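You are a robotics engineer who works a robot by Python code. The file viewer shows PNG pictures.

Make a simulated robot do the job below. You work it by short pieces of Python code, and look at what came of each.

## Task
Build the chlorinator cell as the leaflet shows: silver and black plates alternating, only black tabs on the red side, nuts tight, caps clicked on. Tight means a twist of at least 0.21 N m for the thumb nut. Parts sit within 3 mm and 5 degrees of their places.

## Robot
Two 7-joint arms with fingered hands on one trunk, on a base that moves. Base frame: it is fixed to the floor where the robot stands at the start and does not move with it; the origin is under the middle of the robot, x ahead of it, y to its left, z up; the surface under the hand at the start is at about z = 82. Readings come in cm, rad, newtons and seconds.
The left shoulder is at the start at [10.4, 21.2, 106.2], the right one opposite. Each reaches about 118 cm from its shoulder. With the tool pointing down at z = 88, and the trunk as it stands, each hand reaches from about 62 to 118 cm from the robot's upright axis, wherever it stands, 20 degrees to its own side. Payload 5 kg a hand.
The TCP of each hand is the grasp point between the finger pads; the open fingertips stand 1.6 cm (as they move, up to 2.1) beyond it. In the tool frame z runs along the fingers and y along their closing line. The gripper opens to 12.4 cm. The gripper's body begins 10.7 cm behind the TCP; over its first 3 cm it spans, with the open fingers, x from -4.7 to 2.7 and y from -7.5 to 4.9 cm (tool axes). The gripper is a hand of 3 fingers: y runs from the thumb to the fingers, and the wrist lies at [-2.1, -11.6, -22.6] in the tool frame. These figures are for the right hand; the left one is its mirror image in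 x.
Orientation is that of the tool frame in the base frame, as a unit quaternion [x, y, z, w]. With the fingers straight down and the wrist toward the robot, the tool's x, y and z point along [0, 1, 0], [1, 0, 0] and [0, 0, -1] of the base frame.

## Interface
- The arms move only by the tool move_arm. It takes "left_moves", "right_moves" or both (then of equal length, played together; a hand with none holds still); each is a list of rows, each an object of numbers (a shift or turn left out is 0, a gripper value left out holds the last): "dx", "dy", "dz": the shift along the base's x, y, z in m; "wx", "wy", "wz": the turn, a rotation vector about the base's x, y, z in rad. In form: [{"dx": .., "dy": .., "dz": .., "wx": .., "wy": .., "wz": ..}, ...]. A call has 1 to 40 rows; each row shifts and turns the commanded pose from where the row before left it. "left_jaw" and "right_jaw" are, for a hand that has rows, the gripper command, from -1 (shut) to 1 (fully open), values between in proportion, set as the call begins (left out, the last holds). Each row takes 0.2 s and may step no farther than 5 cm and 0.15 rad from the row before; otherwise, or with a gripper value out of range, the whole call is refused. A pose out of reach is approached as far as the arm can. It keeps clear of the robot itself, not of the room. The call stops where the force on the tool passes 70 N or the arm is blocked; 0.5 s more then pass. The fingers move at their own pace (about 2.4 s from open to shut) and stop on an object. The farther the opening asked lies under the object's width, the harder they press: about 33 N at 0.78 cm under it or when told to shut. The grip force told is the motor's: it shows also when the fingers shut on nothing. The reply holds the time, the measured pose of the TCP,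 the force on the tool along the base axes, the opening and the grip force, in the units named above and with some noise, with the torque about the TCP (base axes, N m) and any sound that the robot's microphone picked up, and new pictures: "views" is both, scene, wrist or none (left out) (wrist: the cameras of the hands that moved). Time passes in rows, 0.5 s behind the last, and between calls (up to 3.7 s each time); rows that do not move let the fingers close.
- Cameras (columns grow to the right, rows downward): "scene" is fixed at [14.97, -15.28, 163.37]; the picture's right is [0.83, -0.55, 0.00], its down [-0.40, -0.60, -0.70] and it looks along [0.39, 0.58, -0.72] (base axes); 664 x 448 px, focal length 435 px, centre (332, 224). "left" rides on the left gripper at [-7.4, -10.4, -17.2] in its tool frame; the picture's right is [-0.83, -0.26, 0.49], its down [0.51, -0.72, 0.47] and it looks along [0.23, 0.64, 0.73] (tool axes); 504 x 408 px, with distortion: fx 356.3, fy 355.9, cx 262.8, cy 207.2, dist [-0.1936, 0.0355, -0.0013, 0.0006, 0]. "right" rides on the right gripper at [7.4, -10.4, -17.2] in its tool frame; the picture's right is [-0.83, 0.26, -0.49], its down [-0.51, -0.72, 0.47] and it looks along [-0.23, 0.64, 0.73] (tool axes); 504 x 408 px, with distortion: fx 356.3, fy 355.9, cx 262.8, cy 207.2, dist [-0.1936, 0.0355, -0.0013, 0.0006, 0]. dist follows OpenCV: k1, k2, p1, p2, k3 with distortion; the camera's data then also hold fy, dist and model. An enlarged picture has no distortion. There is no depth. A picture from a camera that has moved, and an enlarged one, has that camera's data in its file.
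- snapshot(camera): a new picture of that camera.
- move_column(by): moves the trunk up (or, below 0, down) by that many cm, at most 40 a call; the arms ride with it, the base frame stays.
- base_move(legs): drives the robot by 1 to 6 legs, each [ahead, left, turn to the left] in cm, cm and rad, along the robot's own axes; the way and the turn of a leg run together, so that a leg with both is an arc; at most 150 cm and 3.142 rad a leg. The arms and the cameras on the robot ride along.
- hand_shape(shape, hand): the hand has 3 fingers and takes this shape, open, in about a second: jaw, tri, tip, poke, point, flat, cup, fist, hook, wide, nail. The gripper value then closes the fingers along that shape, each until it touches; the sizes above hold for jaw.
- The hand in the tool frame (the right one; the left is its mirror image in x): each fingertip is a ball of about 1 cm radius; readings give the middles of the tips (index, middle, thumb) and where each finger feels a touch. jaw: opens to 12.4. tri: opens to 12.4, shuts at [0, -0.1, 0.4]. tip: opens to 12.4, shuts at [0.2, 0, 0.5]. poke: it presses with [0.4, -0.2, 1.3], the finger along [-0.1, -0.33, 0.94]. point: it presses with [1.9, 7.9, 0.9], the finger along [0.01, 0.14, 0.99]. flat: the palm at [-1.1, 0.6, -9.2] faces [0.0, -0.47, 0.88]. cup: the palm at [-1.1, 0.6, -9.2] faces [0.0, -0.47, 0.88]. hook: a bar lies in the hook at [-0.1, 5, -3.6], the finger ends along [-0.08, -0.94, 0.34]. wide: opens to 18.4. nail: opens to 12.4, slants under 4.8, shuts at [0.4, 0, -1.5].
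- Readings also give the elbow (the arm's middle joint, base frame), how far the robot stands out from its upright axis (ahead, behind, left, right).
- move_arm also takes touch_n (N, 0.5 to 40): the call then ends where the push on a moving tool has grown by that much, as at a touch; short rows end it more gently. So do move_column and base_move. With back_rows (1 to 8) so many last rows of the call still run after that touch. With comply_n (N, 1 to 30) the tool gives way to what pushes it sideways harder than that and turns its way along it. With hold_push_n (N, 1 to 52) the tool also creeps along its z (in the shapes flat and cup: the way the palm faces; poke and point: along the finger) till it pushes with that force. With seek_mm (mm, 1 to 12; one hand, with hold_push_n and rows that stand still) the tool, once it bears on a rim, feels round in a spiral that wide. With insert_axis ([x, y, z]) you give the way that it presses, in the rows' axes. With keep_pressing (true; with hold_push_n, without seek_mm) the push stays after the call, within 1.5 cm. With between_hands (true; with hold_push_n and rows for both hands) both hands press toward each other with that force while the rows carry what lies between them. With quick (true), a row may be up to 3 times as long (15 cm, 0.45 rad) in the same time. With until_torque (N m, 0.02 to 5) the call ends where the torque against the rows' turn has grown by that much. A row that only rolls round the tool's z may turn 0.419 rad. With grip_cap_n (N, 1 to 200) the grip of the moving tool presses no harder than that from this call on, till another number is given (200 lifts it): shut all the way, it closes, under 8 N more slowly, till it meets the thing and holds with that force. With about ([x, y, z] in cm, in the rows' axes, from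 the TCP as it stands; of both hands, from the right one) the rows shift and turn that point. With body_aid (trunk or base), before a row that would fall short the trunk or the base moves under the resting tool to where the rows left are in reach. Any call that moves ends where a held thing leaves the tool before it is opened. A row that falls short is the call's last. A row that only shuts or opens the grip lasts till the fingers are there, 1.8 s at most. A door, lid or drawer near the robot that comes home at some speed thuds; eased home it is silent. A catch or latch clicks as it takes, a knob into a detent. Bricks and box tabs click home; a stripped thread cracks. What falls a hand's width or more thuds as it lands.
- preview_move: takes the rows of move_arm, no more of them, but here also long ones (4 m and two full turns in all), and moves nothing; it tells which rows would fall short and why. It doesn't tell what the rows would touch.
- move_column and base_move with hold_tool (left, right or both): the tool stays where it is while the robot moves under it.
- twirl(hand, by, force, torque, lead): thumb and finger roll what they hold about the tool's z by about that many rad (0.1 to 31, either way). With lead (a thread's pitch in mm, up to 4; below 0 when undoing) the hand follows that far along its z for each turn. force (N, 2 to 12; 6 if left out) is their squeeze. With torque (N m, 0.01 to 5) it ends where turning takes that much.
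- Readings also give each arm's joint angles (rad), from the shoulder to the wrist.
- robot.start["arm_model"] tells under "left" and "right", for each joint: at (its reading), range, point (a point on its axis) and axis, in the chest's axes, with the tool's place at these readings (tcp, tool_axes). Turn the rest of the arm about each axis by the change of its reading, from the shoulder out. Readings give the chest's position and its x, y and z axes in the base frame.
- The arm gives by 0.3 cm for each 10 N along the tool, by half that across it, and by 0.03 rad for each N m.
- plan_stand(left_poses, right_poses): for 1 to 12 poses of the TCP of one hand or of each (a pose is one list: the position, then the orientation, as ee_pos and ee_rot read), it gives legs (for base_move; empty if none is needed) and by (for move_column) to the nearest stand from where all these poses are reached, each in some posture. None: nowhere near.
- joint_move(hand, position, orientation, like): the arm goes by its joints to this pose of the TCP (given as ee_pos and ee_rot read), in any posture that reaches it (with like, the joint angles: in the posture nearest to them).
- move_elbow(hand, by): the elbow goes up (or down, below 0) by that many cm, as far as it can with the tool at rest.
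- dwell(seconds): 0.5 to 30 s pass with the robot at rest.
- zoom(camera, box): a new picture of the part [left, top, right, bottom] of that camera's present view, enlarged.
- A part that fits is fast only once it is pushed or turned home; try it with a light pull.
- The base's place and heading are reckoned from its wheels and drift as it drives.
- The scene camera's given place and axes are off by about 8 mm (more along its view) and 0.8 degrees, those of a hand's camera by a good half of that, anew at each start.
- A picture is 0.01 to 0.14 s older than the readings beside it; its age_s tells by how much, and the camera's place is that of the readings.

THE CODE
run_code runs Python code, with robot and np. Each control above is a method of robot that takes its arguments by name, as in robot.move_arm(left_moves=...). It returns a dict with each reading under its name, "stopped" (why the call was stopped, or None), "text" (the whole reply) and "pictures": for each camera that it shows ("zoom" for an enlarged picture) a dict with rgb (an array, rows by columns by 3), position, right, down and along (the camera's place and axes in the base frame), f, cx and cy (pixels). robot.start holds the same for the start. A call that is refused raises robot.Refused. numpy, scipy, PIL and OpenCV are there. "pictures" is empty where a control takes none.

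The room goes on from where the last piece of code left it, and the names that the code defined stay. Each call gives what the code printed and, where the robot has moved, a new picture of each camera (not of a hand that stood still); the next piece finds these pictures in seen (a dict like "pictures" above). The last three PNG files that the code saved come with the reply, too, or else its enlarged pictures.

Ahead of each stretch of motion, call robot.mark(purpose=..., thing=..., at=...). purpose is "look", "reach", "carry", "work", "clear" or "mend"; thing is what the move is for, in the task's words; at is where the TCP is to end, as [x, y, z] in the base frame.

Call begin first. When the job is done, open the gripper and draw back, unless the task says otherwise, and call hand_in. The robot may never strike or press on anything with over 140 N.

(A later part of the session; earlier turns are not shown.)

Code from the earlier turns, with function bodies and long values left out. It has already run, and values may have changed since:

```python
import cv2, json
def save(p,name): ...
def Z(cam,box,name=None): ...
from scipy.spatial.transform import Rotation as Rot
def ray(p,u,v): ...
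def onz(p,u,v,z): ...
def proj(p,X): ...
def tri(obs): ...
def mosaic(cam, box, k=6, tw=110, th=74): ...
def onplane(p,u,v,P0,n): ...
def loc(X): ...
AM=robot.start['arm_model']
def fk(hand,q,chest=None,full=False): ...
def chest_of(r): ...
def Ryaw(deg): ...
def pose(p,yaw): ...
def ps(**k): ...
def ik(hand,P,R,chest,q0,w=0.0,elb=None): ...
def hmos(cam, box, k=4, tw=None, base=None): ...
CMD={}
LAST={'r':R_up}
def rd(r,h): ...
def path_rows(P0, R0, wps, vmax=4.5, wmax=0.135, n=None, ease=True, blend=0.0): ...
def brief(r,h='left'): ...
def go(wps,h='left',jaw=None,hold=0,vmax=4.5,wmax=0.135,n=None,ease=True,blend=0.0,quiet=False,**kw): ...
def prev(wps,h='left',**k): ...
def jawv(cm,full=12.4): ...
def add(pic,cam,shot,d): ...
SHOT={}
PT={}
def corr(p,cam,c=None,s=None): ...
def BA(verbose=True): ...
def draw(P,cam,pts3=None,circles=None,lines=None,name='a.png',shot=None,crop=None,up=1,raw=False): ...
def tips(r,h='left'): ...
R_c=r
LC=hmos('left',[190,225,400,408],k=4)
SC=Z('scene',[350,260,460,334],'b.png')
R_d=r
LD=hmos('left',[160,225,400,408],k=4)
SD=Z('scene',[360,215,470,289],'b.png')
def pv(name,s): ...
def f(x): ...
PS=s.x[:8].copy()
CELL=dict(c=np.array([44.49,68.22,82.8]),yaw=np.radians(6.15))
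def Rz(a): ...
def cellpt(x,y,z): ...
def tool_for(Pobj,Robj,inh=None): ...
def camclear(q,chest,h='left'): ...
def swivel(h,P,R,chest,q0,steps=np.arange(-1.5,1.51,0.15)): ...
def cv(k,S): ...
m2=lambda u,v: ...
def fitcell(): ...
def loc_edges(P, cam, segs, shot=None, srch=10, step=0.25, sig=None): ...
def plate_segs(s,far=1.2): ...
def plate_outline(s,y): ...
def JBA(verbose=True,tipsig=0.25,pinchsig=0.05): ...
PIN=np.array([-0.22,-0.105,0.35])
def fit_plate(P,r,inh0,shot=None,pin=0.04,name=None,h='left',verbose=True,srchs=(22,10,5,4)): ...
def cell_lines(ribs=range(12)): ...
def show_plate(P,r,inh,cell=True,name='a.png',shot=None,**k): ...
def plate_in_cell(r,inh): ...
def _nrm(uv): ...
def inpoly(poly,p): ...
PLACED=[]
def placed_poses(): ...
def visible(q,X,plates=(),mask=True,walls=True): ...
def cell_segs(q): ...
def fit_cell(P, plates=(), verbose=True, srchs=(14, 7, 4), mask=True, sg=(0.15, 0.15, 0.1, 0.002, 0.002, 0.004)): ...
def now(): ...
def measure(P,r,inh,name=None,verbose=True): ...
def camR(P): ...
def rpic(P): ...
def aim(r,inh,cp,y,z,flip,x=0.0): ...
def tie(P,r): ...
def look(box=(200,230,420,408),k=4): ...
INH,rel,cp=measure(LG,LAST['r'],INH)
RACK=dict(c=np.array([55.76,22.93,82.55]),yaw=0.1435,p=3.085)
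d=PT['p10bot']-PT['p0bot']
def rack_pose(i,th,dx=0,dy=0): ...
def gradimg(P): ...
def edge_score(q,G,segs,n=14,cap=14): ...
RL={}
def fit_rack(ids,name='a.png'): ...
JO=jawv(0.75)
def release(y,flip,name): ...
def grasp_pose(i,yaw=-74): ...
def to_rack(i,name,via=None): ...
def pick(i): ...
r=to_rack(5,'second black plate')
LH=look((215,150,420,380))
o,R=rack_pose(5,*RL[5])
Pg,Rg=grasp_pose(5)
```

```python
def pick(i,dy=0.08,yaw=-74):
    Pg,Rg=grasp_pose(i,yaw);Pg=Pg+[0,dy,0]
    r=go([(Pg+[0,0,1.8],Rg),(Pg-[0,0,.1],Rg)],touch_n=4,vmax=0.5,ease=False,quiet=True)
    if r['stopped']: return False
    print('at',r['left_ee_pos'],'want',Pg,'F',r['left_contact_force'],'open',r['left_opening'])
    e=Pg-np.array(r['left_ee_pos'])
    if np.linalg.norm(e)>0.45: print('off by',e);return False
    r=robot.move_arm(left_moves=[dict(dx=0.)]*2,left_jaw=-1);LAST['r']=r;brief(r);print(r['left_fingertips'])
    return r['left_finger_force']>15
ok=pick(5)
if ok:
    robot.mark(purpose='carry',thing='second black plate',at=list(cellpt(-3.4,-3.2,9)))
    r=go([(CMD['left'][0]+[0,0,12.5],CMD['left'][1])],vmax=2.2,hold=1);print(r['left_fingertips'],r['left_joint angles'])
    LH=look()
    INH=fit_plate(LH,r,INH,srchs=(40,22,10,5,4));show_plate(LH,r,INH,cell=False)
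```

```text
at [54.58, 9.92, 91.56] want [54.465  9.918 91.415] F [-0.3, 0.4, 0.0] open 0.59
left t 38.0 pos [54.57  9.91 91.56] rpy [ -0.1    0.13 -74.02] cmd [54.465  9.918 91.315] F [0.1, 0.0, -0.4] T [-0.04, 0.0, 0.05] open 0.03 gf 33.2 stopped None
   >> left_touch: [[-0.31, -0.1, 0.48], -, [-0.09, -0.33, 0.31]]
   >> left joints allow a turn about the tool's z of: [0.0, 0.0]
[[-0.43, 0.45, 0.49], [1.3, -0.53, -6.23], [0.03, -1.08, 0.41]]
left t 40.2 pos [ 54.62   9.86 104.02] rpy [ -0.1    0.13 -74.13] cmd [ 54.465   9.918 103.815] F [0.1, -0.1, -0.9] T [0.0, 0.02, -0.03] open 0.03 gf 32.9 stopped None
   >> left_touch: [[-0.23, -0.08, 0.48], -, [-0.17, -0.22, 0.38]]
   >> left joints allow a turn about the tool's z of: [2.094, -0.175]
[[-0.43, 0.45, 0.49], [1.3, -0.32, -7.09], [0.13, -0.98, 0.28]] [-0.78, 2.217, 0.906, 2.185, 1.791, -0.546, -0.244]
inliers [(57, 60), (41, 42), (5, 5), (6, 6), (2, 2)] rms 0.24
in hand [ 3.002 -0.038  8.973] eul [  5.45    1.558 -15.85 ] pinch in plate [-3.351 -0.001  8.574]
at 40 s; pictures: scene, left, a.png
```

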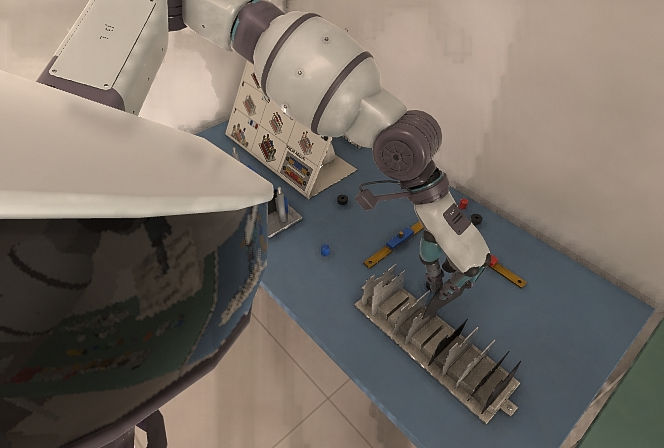

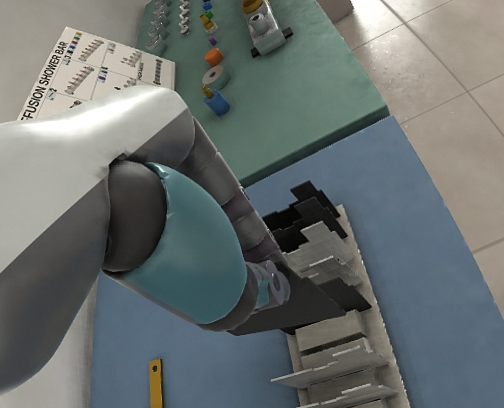

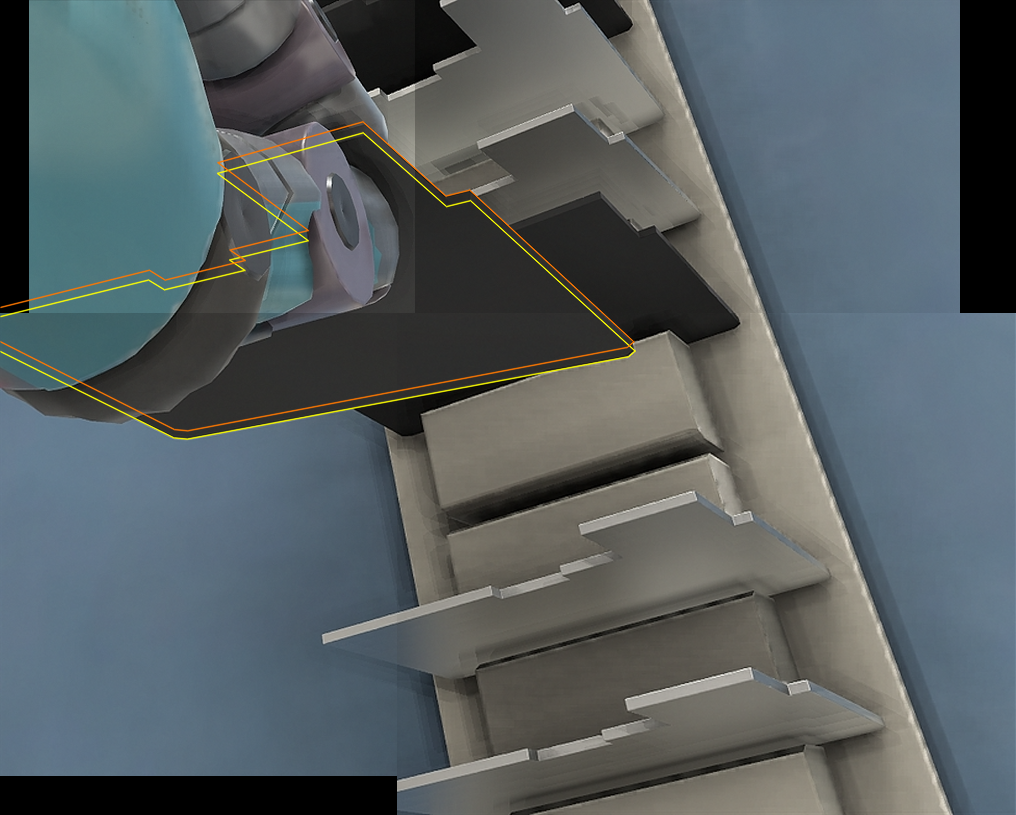

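```python
def to_cell(y,flip,zh=5.75,via=None):
    Rc=Rz(CELL['yaw']+(np.pi if flip else 0))
    top=tool_for(cellpt(0,y,13.6),Rc);low=tool_for(cellpt(0,y,zh),Rc)
    P0,R0=CMD['left']
    wps=(via or [(np.array([P0[0]-1,P0[1]+8,top[0][2]]),R0)])+[top,low]
    r=go(wps,blend=2.0,hold=2);print('elbow',r['left_elbow'],r['left_joint angles'],camclear(np.array(r['left_joint angles']),chest_of(r))[0]);return r
r=to_cell(-3.2,False)
LG=look();INH,rel,cp=measure(LG,r,INH,'a.png')
```

```text
left t 44.1 pos [41.94 64.64 97.53] rpy [ -0.09  -5.35 -68.41] cmd [41.908 64.622 97.515] F [-1.0, 0.3, -0.8] T [-0.04, 0.04, 0.02] open 0.03 gf 32.9 stopped None
   >> left_touch: [[-0.29, -0.1, 0.43], -, [-0.22, -0.2, 0.43]]
   >> left joints allow a turn about the tool's z of: [1.92, -3.84]
elbow [-4.21, 67.82, 122.32] [-0.607, 1.248, 0.895, 1.66, 2.112, -1.384, -1.45] (-8.6, 6.8)
inliers [(59, 61), (41, 42), (5, 5), (5, 6), (2, 2)] rms 0.28
in hand [ 2.866 -0.249  8.974] eul [  7.359   3.006 -17.046] pinch in plate [-3.356  0.05   8.523]
cell fit: n 188 inl 188 shift [ 0.045 -0.015  0.019] rot mrad [ 0.029  0.476 -4.3  ]
plate in cell [-0.216 -2.981  5.716] [ 2.214  1.482 -1.411]
at 44 s; pictures: scene, left, a.png
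```

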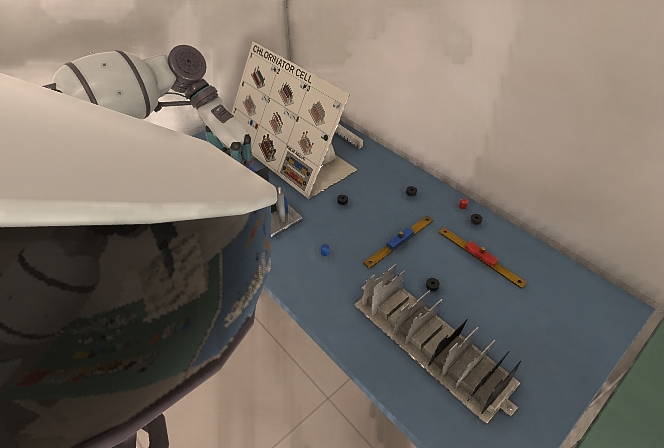

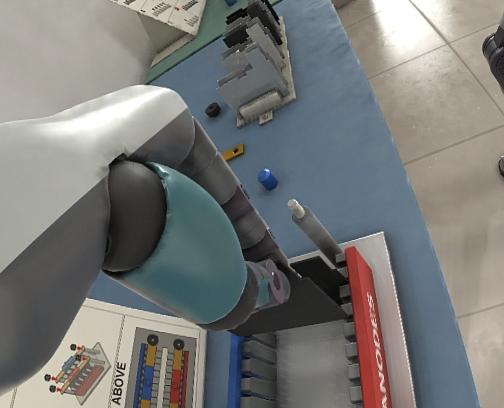

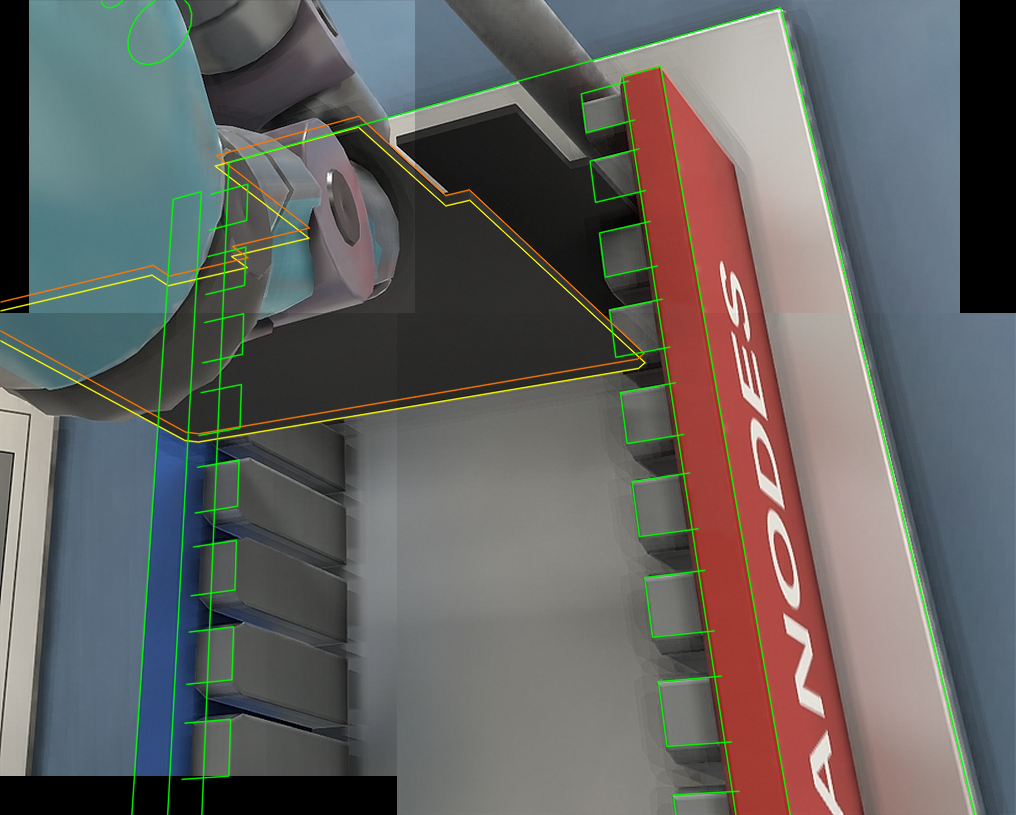

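```python
def insert(y,flip,zend=0.1):
    r0=LAST['r']
    w1=aim(r0,INH,cp,y,5.3,flip);w2=aim(r0,INH,cp,y,zend,flip)
    P0,R0=CMD['left']
    rows=path_rows(P0,R0,[w1],n=2,ease=False)+path_rows(*w1,[w2],vmax=0.5,ease=False)
    r=robot.move_arm(left_moves=rows,touch_n=4);LAST['r']=r
    CMD['left']=list(rd(r,'left')) if r['stopped'] else [w2[0],w2[1]]
    brief(r);pt,Rt=rd(r,'left');z=(cp[1].T@(pt+Rt@INH[0]-cp[0]));print('plate bottom in cell',z)
    return z[2]<zend+0.35 and abs(r['left_contact_force'][2])<6
ok=insert(-3.2,False);print(ok)
fit_rack([4,6,7,8,9,10],name=None)
LG=look();show_plate(LG,LAST['r'],INH)
```

```text
left t 47.1 pos [41.79 64.74 91.9 ] rpy [  0.7   -7.99 -66.8 ] cmd [41.886 64.674 91.823] F [1.0, 0.9, -0.5] T [0.01, 0.04, -0.06] open 0.03 gf 32.9 stopped None
   >> left_touch: [[-0.18, -0.01, 0.41], -, [-0.24, -0.17, 0.4]]
   >> left joints allow a turn about the tool's z of: [1.92, -3.84]
plate bottom in cell [-0.12  -3.135  0.163]
True
4 [117.609   0.034  -0.1  ] tab [53.66 12.88 92.04] [53.76 12.87 92.07]
6 [104.904   0.042  -0.1  ] tab [54.57  6.65 92.04] [54.69  6.6  91.88]
7 [111.632  -0.058  -0.1  ] tab [54.88  4.52 92.03] [54.95  4.49 92.08]
8 [103.16    0.034  -0.1  ] tab [55.45  0.58 92.04] [55.51  0.57 92.06]
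9 [84.946  0.03  -0.1  ] tab [55.89 -2.46 92.05] 
10 [89.777 -0.058 -0.1  ] tab [56.22 -4.71 92.03]
at 47 s; pictures: scene, left, a.png
```

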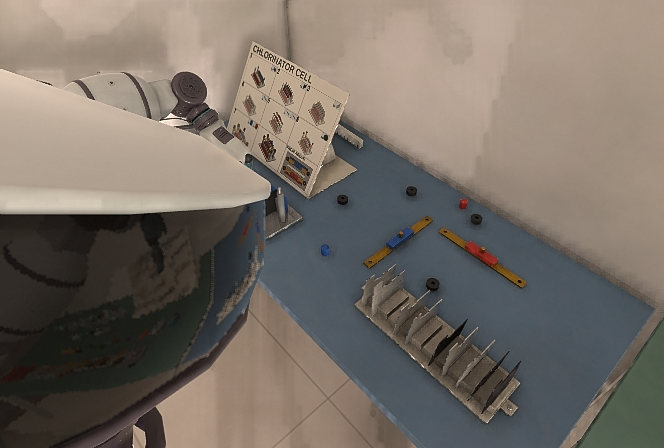

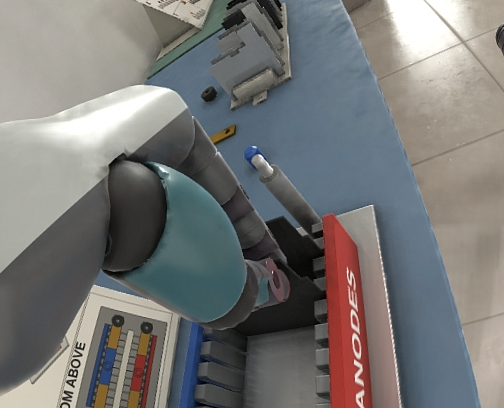

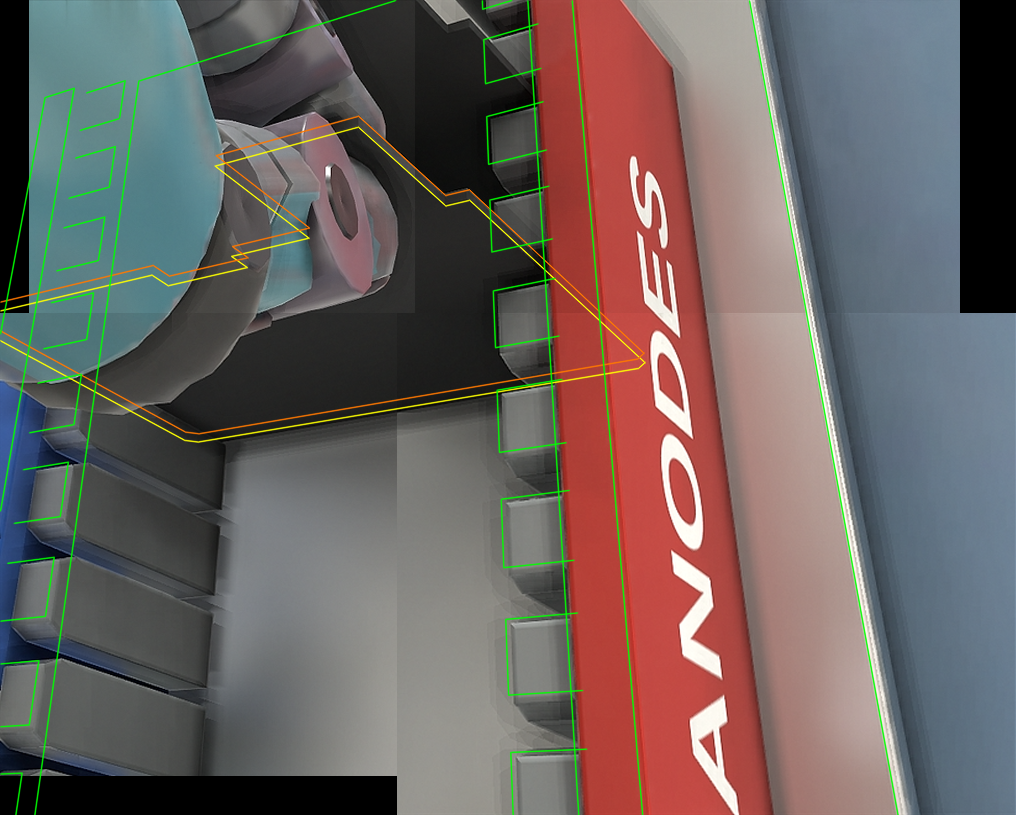

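```python
def lift_to_cell(y,flip,name,zh=5.9):
    robot.mark(purpose='carry',thing=name,at=list(cellpt(3.4 if flip else -3.4,y,9)))
    P0,R0=CMD['left']
    via=[(P0+[0,0,3.5],R0),(np.array([P0[0],P0[1],105.5]),R0)]
    Rc=Rz(CELL['yaw']+(np.pi if flip else 0))
    top=tool_for(cellpt(0,y,13.9),Rc);low=tool_for(cellpt(0,y,zh),Rc)
    rows=path_rows(P0,R0,[via[0]],n=3,ease=False)
    if flip:
        mid=[(np.array([50,38,106.5]),Ryaw(10))]
    else: mid=[]
    rows+=path_rows(*via[0],[via[1]]+mid+[top,low],blend=2.0)+[dict(dx=0.)]*2
    print('rows',len(rows))
    r=robot.move_arm(left_moves=rows);LAST['r']=r
    CMD['left']=list(rd(r,'left')) if r['stopped'] else [low[0],low[1]]
    brief(r);print('elbow',r['left_elbow'],r['left_joint angles'],camclear(np.array(r['left_joint angles']),chest_of(r))[0]);return r
release(-3.2,False,'second black plate')
r=to_rack(6,'third black plate');print(r['left_joint angles'])
if not r['stopped'] and pick(6):
    r=lift_to_cell(0.0,False,'third black plate')
    LG=look();INH,rel,cp=measure(LG,r,INH,'a.png')
```

```text
left t 48.7 pos [41.8  64.73 91.94] rpy [  0.8   -8.12 -66.92] cmd [41.886 64.674 91.823] F [0.6, 0.5, 0.4] T [0.01, 0.02, 0.0] open 0.66 gf 0.0 stopped None
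   >> left joints allow a turn about the tool's z of: [1.92, -3.84]
[[-0.31, 1.41, 0.58], [1.22, -0.6, -5.96], [0.05, -1.53, 0.41]]
left t 53.2 pos [54.97  6.61 95.21] rpy [  0.13   0.1  -74.02] cmd [54.921  6.697 95.   ] F [0.0, -0.3, 0.5] T [0.01, 0.01, -0.04] open 0.64 gf 0.0 stopped None
   >> left joints allow a turn about the tool's z of: [0.0, 0.0]
elbow [39.94, 52.13, 142.37]
[-0.843, 2.386, 0.764, 2.135, 1.557, -0.332, -0.033]
at [54.97, 6.9, 91.37] want [54.921  6.777 91.413] F [0.4, -0.3, -0.7] open 0.64
left t 56.4 pos [54.99  6.89 91.37] rpy [  0.23  -0.03 -73.79] cmd [54.921  6.777 91.313] F [0.1, 0.2, 0.0] T [-0.07, -0.05, 0.08] open 0.0 gf 33.0 stopped None
   >> left_touch: [[-0.34, 0.08, 0.53], -, [-0.13, 0.01, 0.33]]
   >> left joints allow a turn about the tool's z of: [0.0, 0.0]
[[-0.39, 0.72, 0.49], [1.34, -0.54, -6.29], [0.05, -0.78, 0.32]]
rows 25
left t 61.5 pos [41.75 68.01 97.78] rpy [  0.65  -7.74 -67.04] cmd [41.553 67.872 97.619] F [-0.6, 0.6, 0.1] T [-0.01, 0.04, 0.01] open 0.0 gf 33.2 stopped None
   >> left_touch: [[-0.28, 0.05, 0.42], -, [-0.11, -0.09, 0.39]]
   >> left joints allow a turn about the tool's z of: [1.745, -4.014]
elbow [-3.94, 67.11, 120.64] [-0.529, 1.227, 0.874, 1.567, 2.129, -1.445, -1.501] (-9.0, 6.4)
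inliers [(60, 61), (42, 42), (5, 5), (6, 6), (2, 2)] rms 0.2
in hand [ 2.883 -0.214  8.93 ] eul [  7.831   3.055 -15.839] pinch in plate [-3.409  0.203  8.462]
cell fit: n 176 inl 175 shift [-0.013 -0.018  0.027] rot mrad [-0.802  1.006 -2.263]
plate in cell [0.226 0.12  6.077] [0.613 0.243 1.088]
at 62 s; pictures: scene, left, a.png
```

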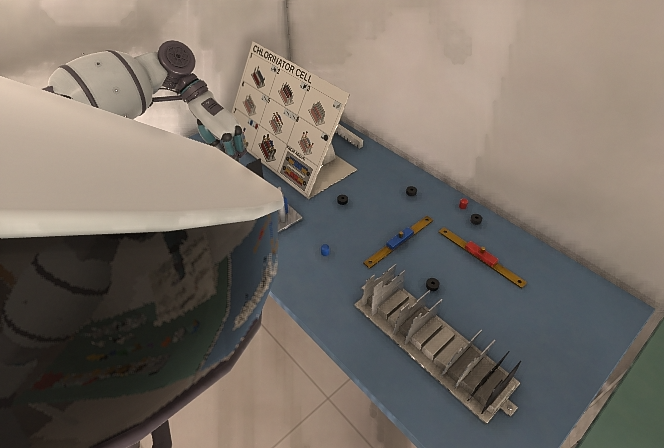

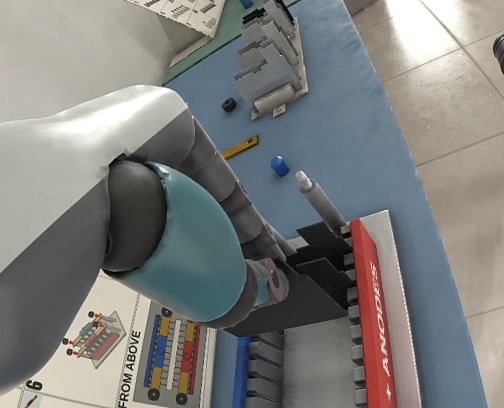

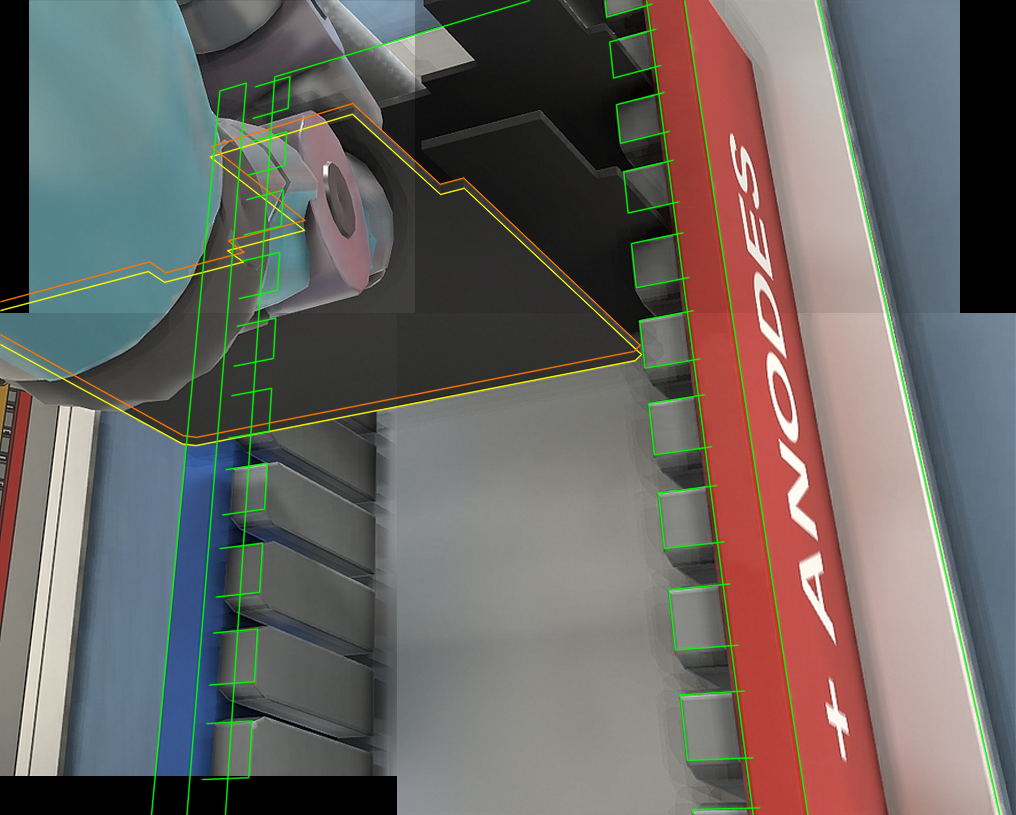

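```python
r=robot.dwell(seconds=0.5);LAST['r']=r;brief(r)
LG=look();INH,rel,cp=measure(LG,r,INH)
```

```text
left t 62.0 pos [41.75 68.02 97.78] rpy [  0.81  -7.53 -67.05] cmd [41.553 67.872 97.619] F [-0.3, 0.7, -0.4] T [0.0, 0.05, -0.04] open 0.0 gf 32.9 stopped None
   >> left_touch: [[-0.19, 0.14, 0.44], -, [-0.14, -0.15, 0.38]]
inliers [(60, 61), (42, 42), (5, 5), (6, 6), (2, 2)] rms 0.14
in hand [ 2.883 -0.213  8.932] eul [  7.835   3.062 -15.84 ] pinch in plate [-3.41   0.204  8.463]
cell fit: n 181 inl 179 shift [0.007 0.01  0.025] rot mrad [ 0.136  0.48  -3.515]
plate in cell [0.224 0.144 6.082] [0.801 0.186 1.17 ]
at 62 s; pictures: scene, 233_zoom.png, 234_zoom.png, 235_zoom.png
```

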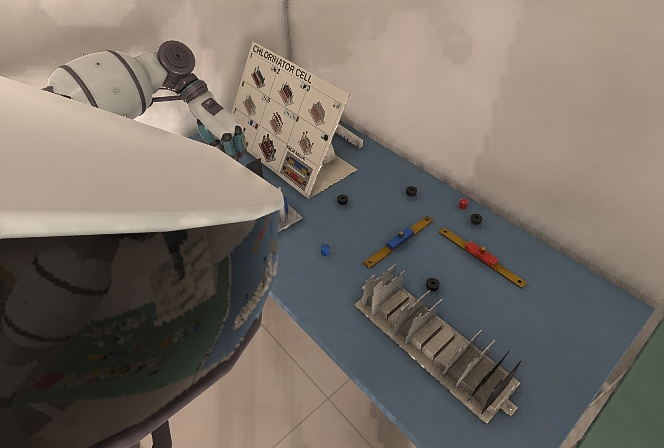

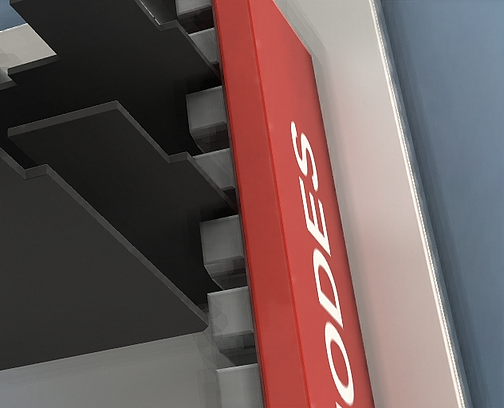

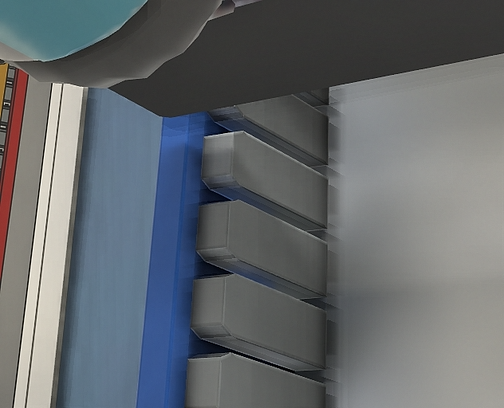

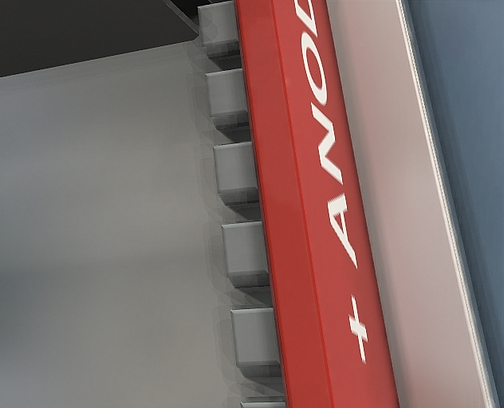

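```python
def aim(r,inh,cp,y,z,flip,x=0.0):
    pt,Rt=rd(r,'left');Pd=cp[0]+cp[1]@np.array([x,y,z]);Rd=Rz(np.arctan2(cp[1][1,0],cp[1][0,0])+(np.pi if flip else 0))
    P,R=tool_for(Pd,Rd,inh)
    off=0.6*(pt-CMD['left'][0])+0.4*np.array([-0.02,0.04,0.08])
    return P-off,R@Rt.T@CMD['left'][1]
ok=insert(0.0,False);print(ok)
fit_rack([7,8,9,10],name=None)
Pg,Rg=grasp_pose(10);P0,R0=CMD['left']
prev([(P0+[0,0,9.5],R0),(np.array([Pg[0],Pg[1]+2,101.]),Rg),(Pg,Rg),(Pg+[0,0,14],Rg)],blend=2.5)
LG=look();show_plate(LG,LAST['r'],INH)
```

```text
left t 65.1 pos [41.3  68.04 91.94] rpy [  0.87  -8.71 -67.85] cmd [41.377 67.935 91.656] F [1.0, 0.0, -0.6] T [0.01, 0.01, -0.01] open 0.0 gf 33.0 stopped None
   >> left_touch: [[-0.16, 0.12, 0.43], -, [-0.18, -0.13, 0.46]]
   >> left joints allow a turn about the tool's z of: [1.745, -4.014]
plate bottom in cell [-0.16  -0.005  0.266]
True
7 [96.867  0.062  0.   ] tab [55.14  3.4  92.03] [54.95  4.49 92.08]
8 [103.997   0.034  -0.1  ] tab [55.45  0.58 92.04] [55.51  0.57 92.06]
9 [85.335  0.03  -0.1  ] tab [55.89 -2.46 92.05] 
10 [90.339 -0.058 -0.1  ] tab [56.22 -4.71 92.03] 
every row is in reach
left fingertips at the last pose, as now bent (base frame): [[56.4, -5.6, 105.1], [57.7, -4.1, 112.7], [56.4, -4.0, 105.3]]
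at 65 s; pictures: scene, left, a.png
```

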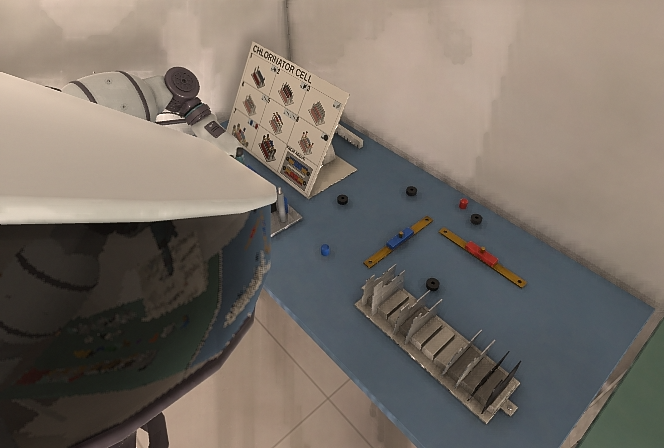

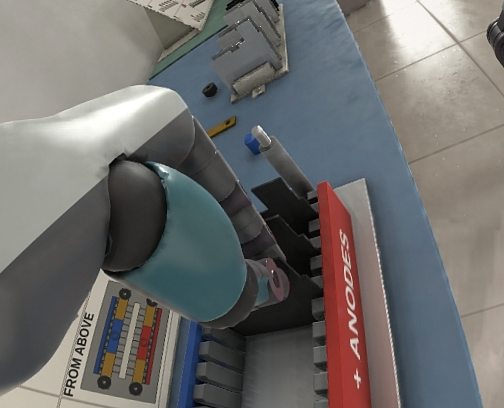

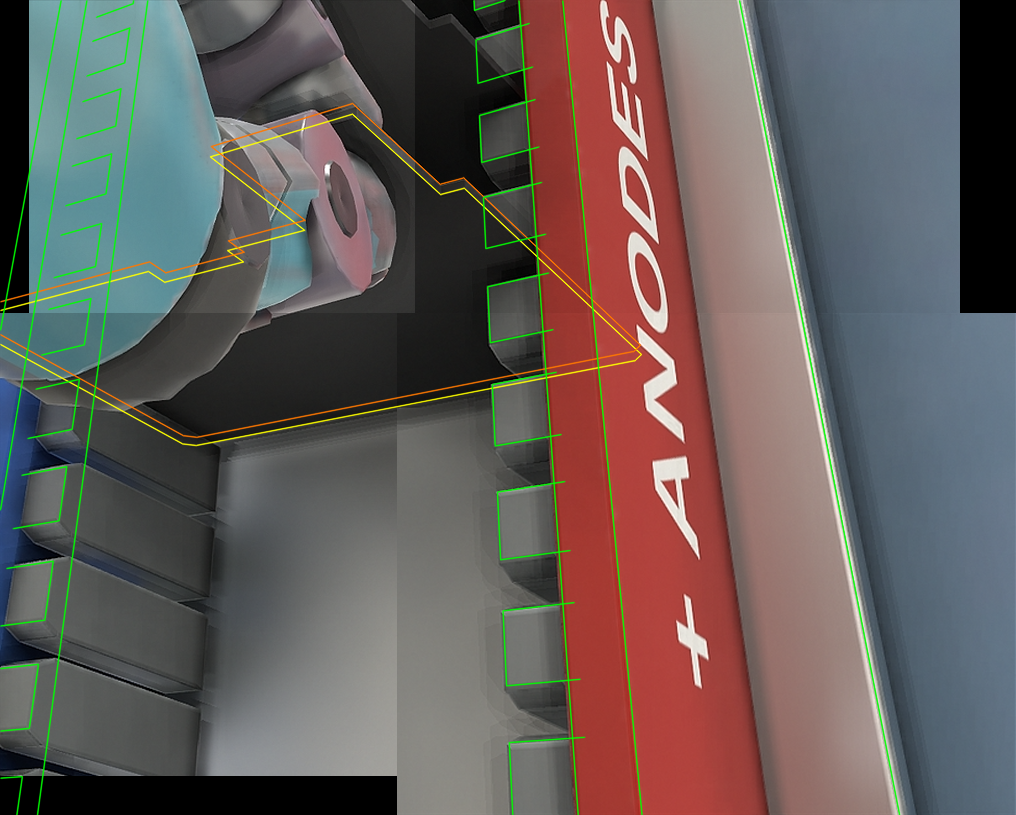

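```python
def aim(r,inh,cp,y,z,flip,x=0.0):
    pt,Rt=rd(r,'left');Pd=cp[0]+cp[1]@np.array([x,y,z]);Rd=Rz(np.arctan2(cp[1][1,0],cp[1][0,0])+(np.pi if flip else 0))
    P,R=tool_for(Pd,Rd,inh)
    off=0.35*(pt-CMD['left'][0])+0.65*np.array([-0.06,0.05,0.12])
    return P-off,R@Rt.T@CMD['left'][1]
LEAN=[0.0]
def grasp_pose(i,yaw=-74):
    o,R=rack_pose(i,*RL[i]);W,Hs,Ht,t,ta,tb,ch,nw=PS
    X=o+R@np.array([-W/2+(ta+tb)/2+0.15,0,Ht-1.05]);Rg=Rot.from_rotvec(Rz(RACK['yaw'])@np.array([0,-np.radians(LEAN[0]),0])).as_matrix()@Ryaw(yaw)
    return X-Rg@np.array([-0.2,-0.08,0.42]),Rg
INH0=[INH[0].copy(),INH[1].copy()]
def leaned(inh,deg):
    c=inh[1].T@(PIN-inh[0]);R=inh[1]@Rot.from_rotvec([0,np.radians(deg),0]).as_matrix();return [PIN-R@c,R]
release(0.0,False,'third black plate')
LEAN[0]=12;INH=leaned(INH0,12)
r=to_rack(9,'fourth black plate');print(r['left_joint angles'])
if not r['stopped'] and pick(9):
    r=lift_to_cell(3.2,False,'fourth black plate',zh=6.2)
    LG=look();INH=fit_plate(LG,r,INH,srchs=(35,22,10));INH,rel,cp=measure(LG,r,INH,'a.png')
```

```text
left t 66.7 pos [41.26 68.03 91.95] rpy [  0.85  -8.82 -67.85] cmd [41.377 67.935 91.656] F [0.3, -0.6, 0.7] T [0.0, -0.02, 0.0] open 0.74 gf 0.0 stopped None
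   >> left joints allow a turn about the tool's z of: [1.745, -4.014]
[[-0.28, 1.41, 0.47], [1.33, -0.44, -6.08], [0.02, -1.39, 0.32]]
left t 71.6 pos [56.04 -2.5  95.33] rpy [ 11.8   -1.79 -73.89] cmd [56.157 -2.441 95.   ] F [-0.1, -1.4, -0.8] T [0.0, 0.0, 0.0] open 0.6 gf 0.0 stopped None
   >> left joints allow a turn about the tool's z of: [0.175, -0.698]
elbow [44.39, 48.3, 136.32]
[-1.063, 2.477, 1.031, 2.176, 0.853, -0.569, 0.552]
at [56.12, -2.38, 91.53] want [56.157 -2.361 91.45 ] F [-0.7, -0.5, 0.2] open 0.6
left t 74.8 pos [56.16 -2.38 91.5 ] rpy [ 11.8   -1.79 -73.89] cmd [56.157 -2.361 91.35 ] F [0.7, -0.2, -0.3] T [-0.06, -0.01, 0.07] open 0.0 gf 32.8 stopped None
   >> left_touch: [[-0.27, 0.03, 0.48], -, [-0.09, -0.2, 0.34]]
   >> left joints allow a turn about the tool's z of: [0.175, -0.524]
[[-0.36, 0.57, 0.57], [1.31, -0.42, -6.26], [0.03, -0.89, 0.27]]
rows 28
left t 80.5 pos [41.12 71.19 98.04] rpy [ 12.67 -11.26 -70.04] cmd [41.068 71.192 97.898] F [0.4, 0.3, -1.1] T [-0.03, 0.02, -0.01] open 0.0 gf 32.8 stopped None
   >> left_touch: [[-0.26, 0.02, 0.34], -, [-0.1, -0.3, 0.34]]
   >> left joints allow a turn about the tool's z of: [1.745, -4.189]
elbow [-6.4, 65.52, 116.25] [-0.428, 1.11, 0.899, 1.541, 2.093, -1.466, -1.681] (-8.7, 6.8)
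inliers [(56, 60), (42, 42), (5, 5), (5, 6), (2, 2)] rms 0.31
in hand [ 1.166 -0.996  9.173] eul [  8.582  14.976 -15.098] pinch in plate [-3.348  0.022  8.328]
inliers [(57, 60), (42, 42), (5, 5), (6, 6), (2, 2)] rms 0.26
in hand [ 1.182 -0.971  9.244] eul [  8.677  14.992 -15.069] pinch in plate [-3.391  0.065  8.385]
cell fit: n 145 inl 145 shift [ 0.013 -0.023  0.   ] rot mrad [-0.951  0.356 -2.881]
plate in cell [0.027 3.455 6.431] [ 1.109 -0.142 -0.683]
at 81 s; pictures: scene, left, a.png
```

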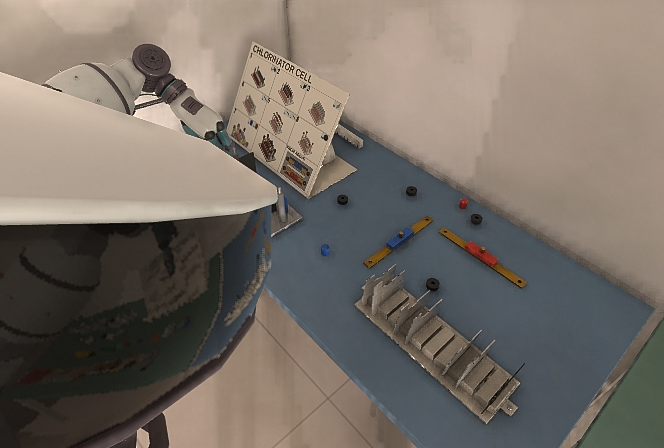

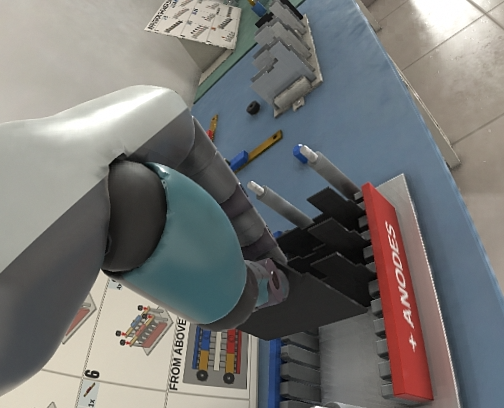

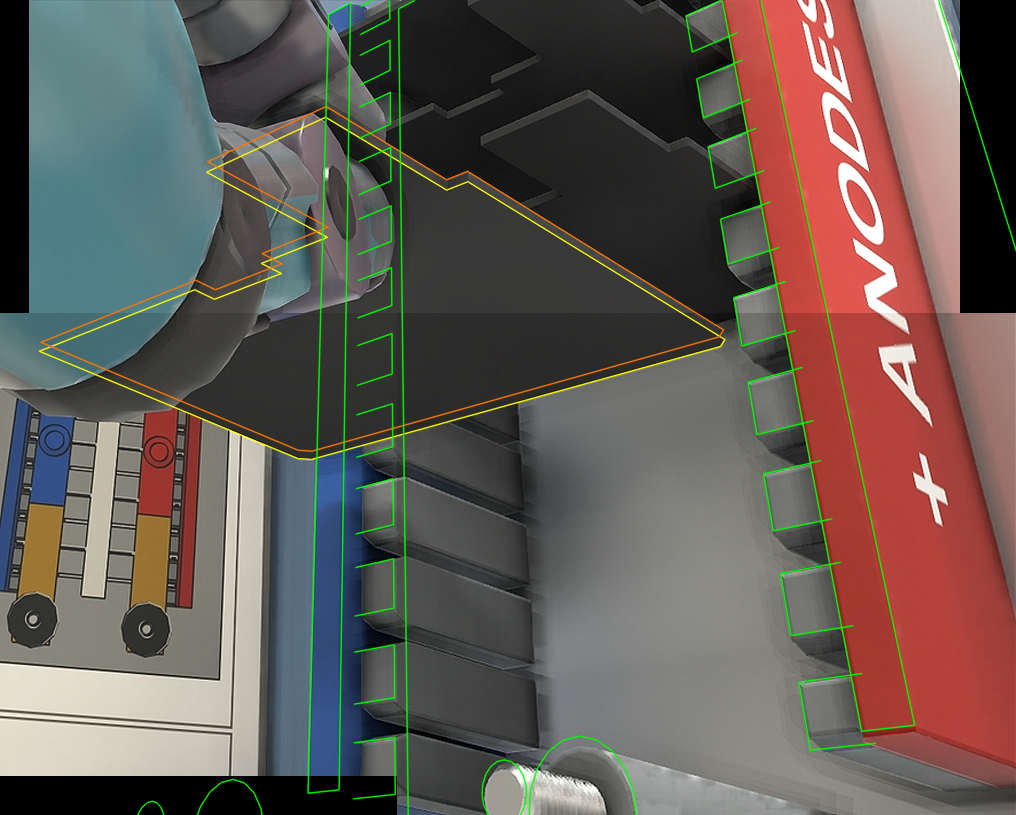

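```python
ok=insert(3.2,False);print(ok)
X,e=tri([(corr(LC,'left',s=SHOT['lc']),397,237),(corr(SC,'scene'),184,170)]);p_,R_=rd(R_c,'left');print('thumb knuckle face',R_.T@(X-p_),e)
X,e=tri([(corr(LC,'left',s=SHOT['lc']),366,22),(corr(SC,'scene'),270,260)]);print('index knuckle face',R_.T@(X-p_),e)
X,e=tri([(corr(LD,'left',s=SHOT['ld']),527,232),(corr(SD,'scene'),156,200)]);p_,R_=rd(R_d,'left');print('thumb knuckle face',R_.T@(X-p_),e)
fit_rack([7,8,10],name=None)
LG=look();show_plate(LG,LAST['r'],INH)
```

```text
left t 83.6 pos [41.17 71.24 91.86] rpy [ 12.24 -11.98 -69.26] cmd [41.145 71.02  91.589] F [-1.4, -0.5, 0.1] T [-0.02, 0.05, -0.03] open 0.0 gf 32.7 stopped None
   >> left_touch: [[-0.19, 0.0, 0.38], -, [-0.21, -0.17, 0.41]]
   >> left joints allow a turn about the tool's z of: [1.571, -1.396]
plate bottom in cell [0.049 3.422 0.238]
True
thumb knuckle face [-1.282 -2.221 -1.999] [0.041587812325883676, 0.041587812325878916]
index knuckle face [-1.5    1.589 -0.96 ] [0.07733003787877678, 0.07733003787875964]
thumb knuckle face [-1.269 -2.205 -2.03 ] [0.01649321795592864, 0.016493217955919053]
7 [97.345  0.062  0.   ] tab [55.14  3.4  92.03] [54.95  4.49 92.08]
8 [100.173   0.034  -0.1  ] tab [55.45  0.58 92.04] [55.51  0.57 92.06]
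10 [71.619  0.046 -0.1  ] tab [56.36 -5.68 92.04]
at 84 s; pictures: scene, left, a.png
```

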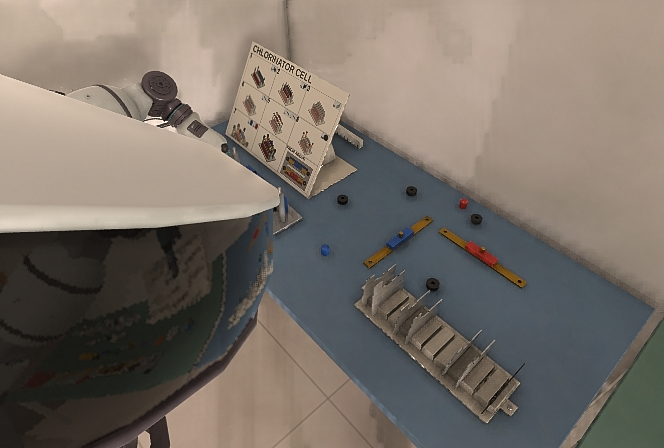

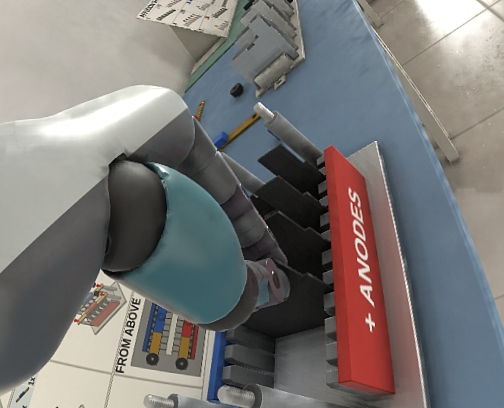

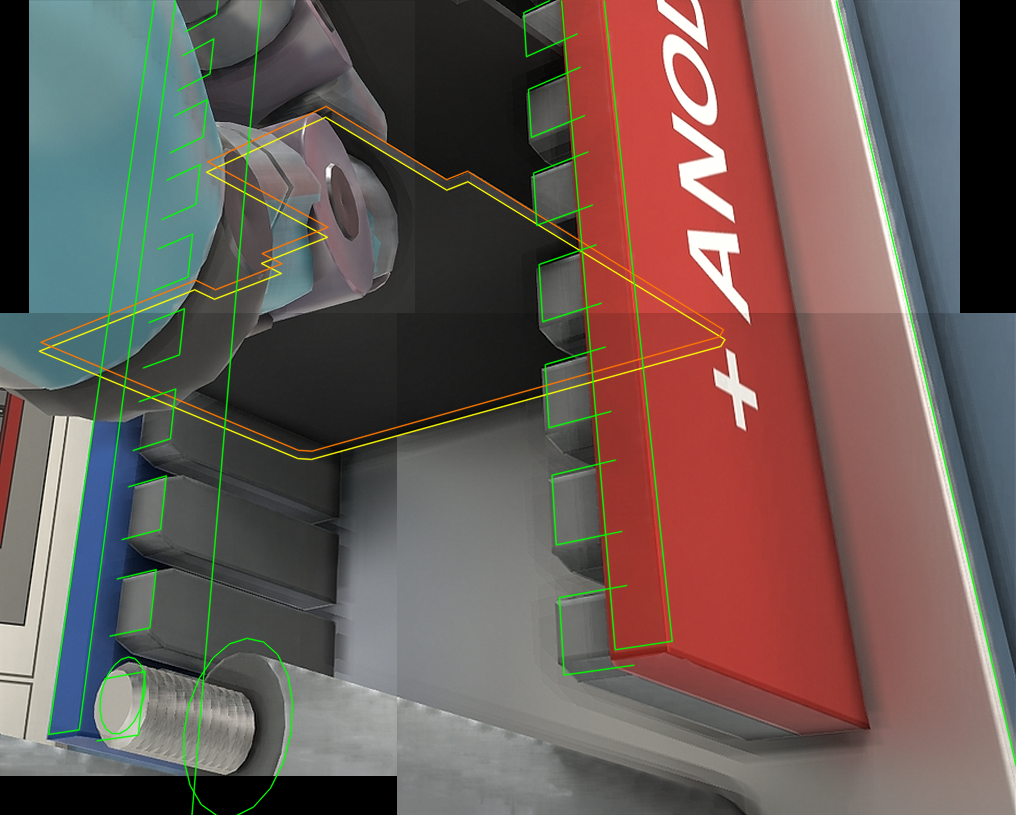

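```python
release(3.2,False,'fourth black plate')
r=to_rack(10,'fifth black plate');print(r['left_joint angles'])
LH=look((215,200,420,380))
o,R=rack_pose(10,*RL[10]);draw(LH,'left',lines=[plate_outline(PS,PS[3]/2)@R.T+o],circles=[(t,1.) for t in tips(r)],name='a.png')
```

```text
left t 85.2 pos [41.17 71.22 91.88] rpy [ 11.93 -12.41 -69.14] cmd [41.145 71.02  91.589] F [-0.2, 0.3, -0.4] T [0.02, -0.02, 0.01] open 1.01 gf 0.1 stopped None
   >> left joints allow a turn about the tool's z of: [1.571, -1.396]
[[-0.29, 1.44, 0.47], [1.21, -0.38, -6.21], [-0.03, -1.51, 0.31]]
left t 90.4 pos [56.59 -5.52 95.27] rpy [ 11.82  -1.66 -74.11] cmd [56.624 -5.65  95.   ] F [-0.6, -1.0, 0.5] T [0.02, -0.06, -0.01] open 1.03 gf 0.0 stopped None
   >> left joints allow a turn about the tool's z of: [0.175, -0.349]
elbow [46.18, 45.32, 136.82]
[-1.051, 2.553, 1.04, 2.143, 0.855, -0.576, 0.602]
at 90 s; pictures: scene, left, a.png
```

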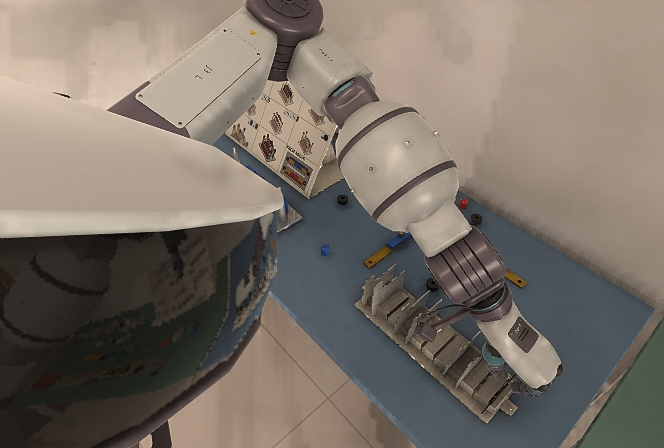

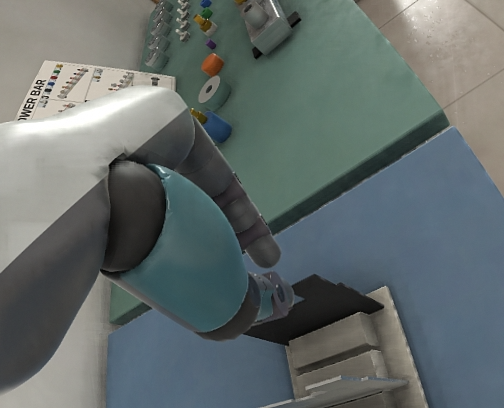

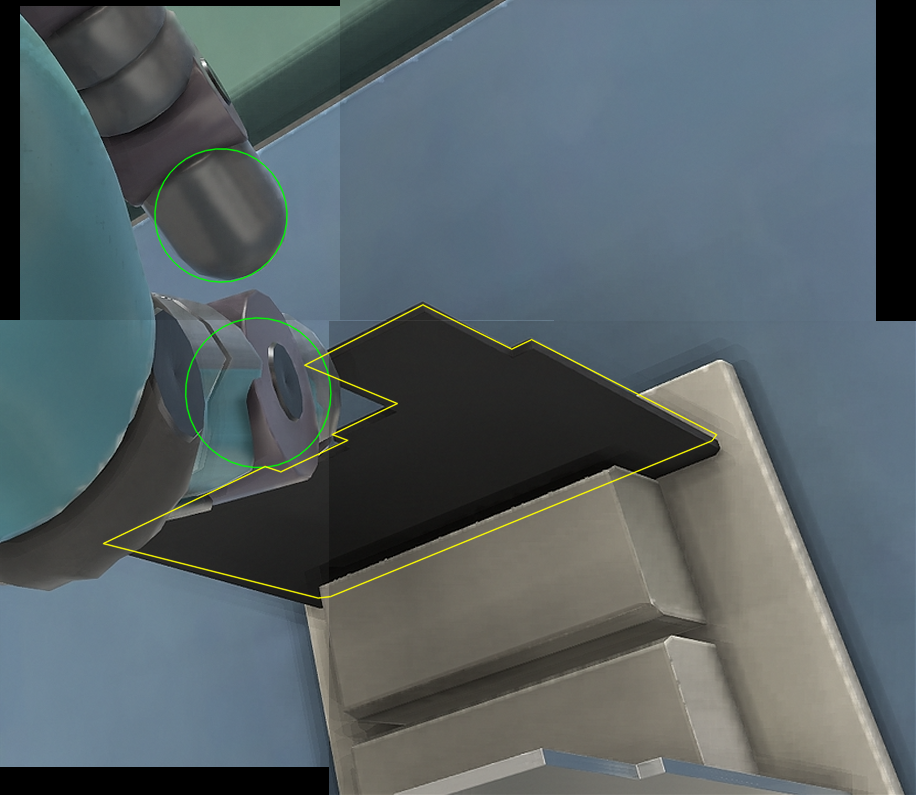

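```python
if pick(10,dy=0.1):
    r=lift_to_cell(6.4,False,'fifth black plate',zh=6.0)
    LG=look();INH=fit_plate(LG,r,INH,srchs=(30,15));INH,rel,cp=measure(LG,r,INH,'a.png')
```

```text
at [56.63, -5.44, 91.51] want [56.624 -5.55  91.445] F [0.3, -0.3, 0.5] open 1.03
left t 93.9 pos [56.62 -5.46 91.49] rpy [ 11.81  -1.77 -74.12] cmd [56.624 -5.55  91.345] F [-0.1, -0.2, -0.2] T [-0.03, 0.02, 0.0] open 0.03 gf 33.9 stopped None
   >> left_touch: [[-0.28, 0.03, 0.45], -, [-0.05, 0.03, 0.28]]
   >> left joints allow a turn about the tool's z of: [0.175, -0.175]
[[-0.32, 0.7, 0.47], [1.25, -0.41, -6.34], [-0.06, -0.76, 0.21]]
rows 29
left t 99.9 pos [40.87 74.41 98.  ] rpy [ 12.08 -12.01 -68.77] cmd [40.767 74.246 97.62 ] F [0.0, -0.8, -1.0] T [0.01, 0.0, 0.02] open 0.0 gf 33.1 stopped None
   >> left_touch: [[-0.19, 0.06, 0.34], -, [-0.08, -0.03, 0.24]]
   >> left joints allow a turn about the tool's z of: [1.571, -4.189]
elbow [-5.31, 65.8, 116.63] [-0.387, 1.131, 0.873, 1.433, 2.105, -1.508, -1.721] (-8.8, 6.6)
inliers [(46, 61), (42, 42), (5, 5), (5, 6), (2, 2)] rms 0.69
in hand [ 0.957 -0.858  9.   ] eul [  7.056  15.182 -13.025] pinch in plate [-3.208  0.003  8.153]
inliers [(51, 60), (42, 42), (5, 5), (6, 6), (2, 2)] rms 0.6
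in hand [ 0.966 -0.847  9.017] eul [  7.035  15.156 -12.921] pinch in plate [-3.222  0.011  8.166]
cell fit: n 102 inl 102 shift [ 0.03 -0.06  0.06] rot mrad [-0.119  0.19  -1.809]
plate in cell [-0.187  6.507  6.506] [-1.998  0.711  2.434]
at 100 s; pictures: scene, left, a.png
```

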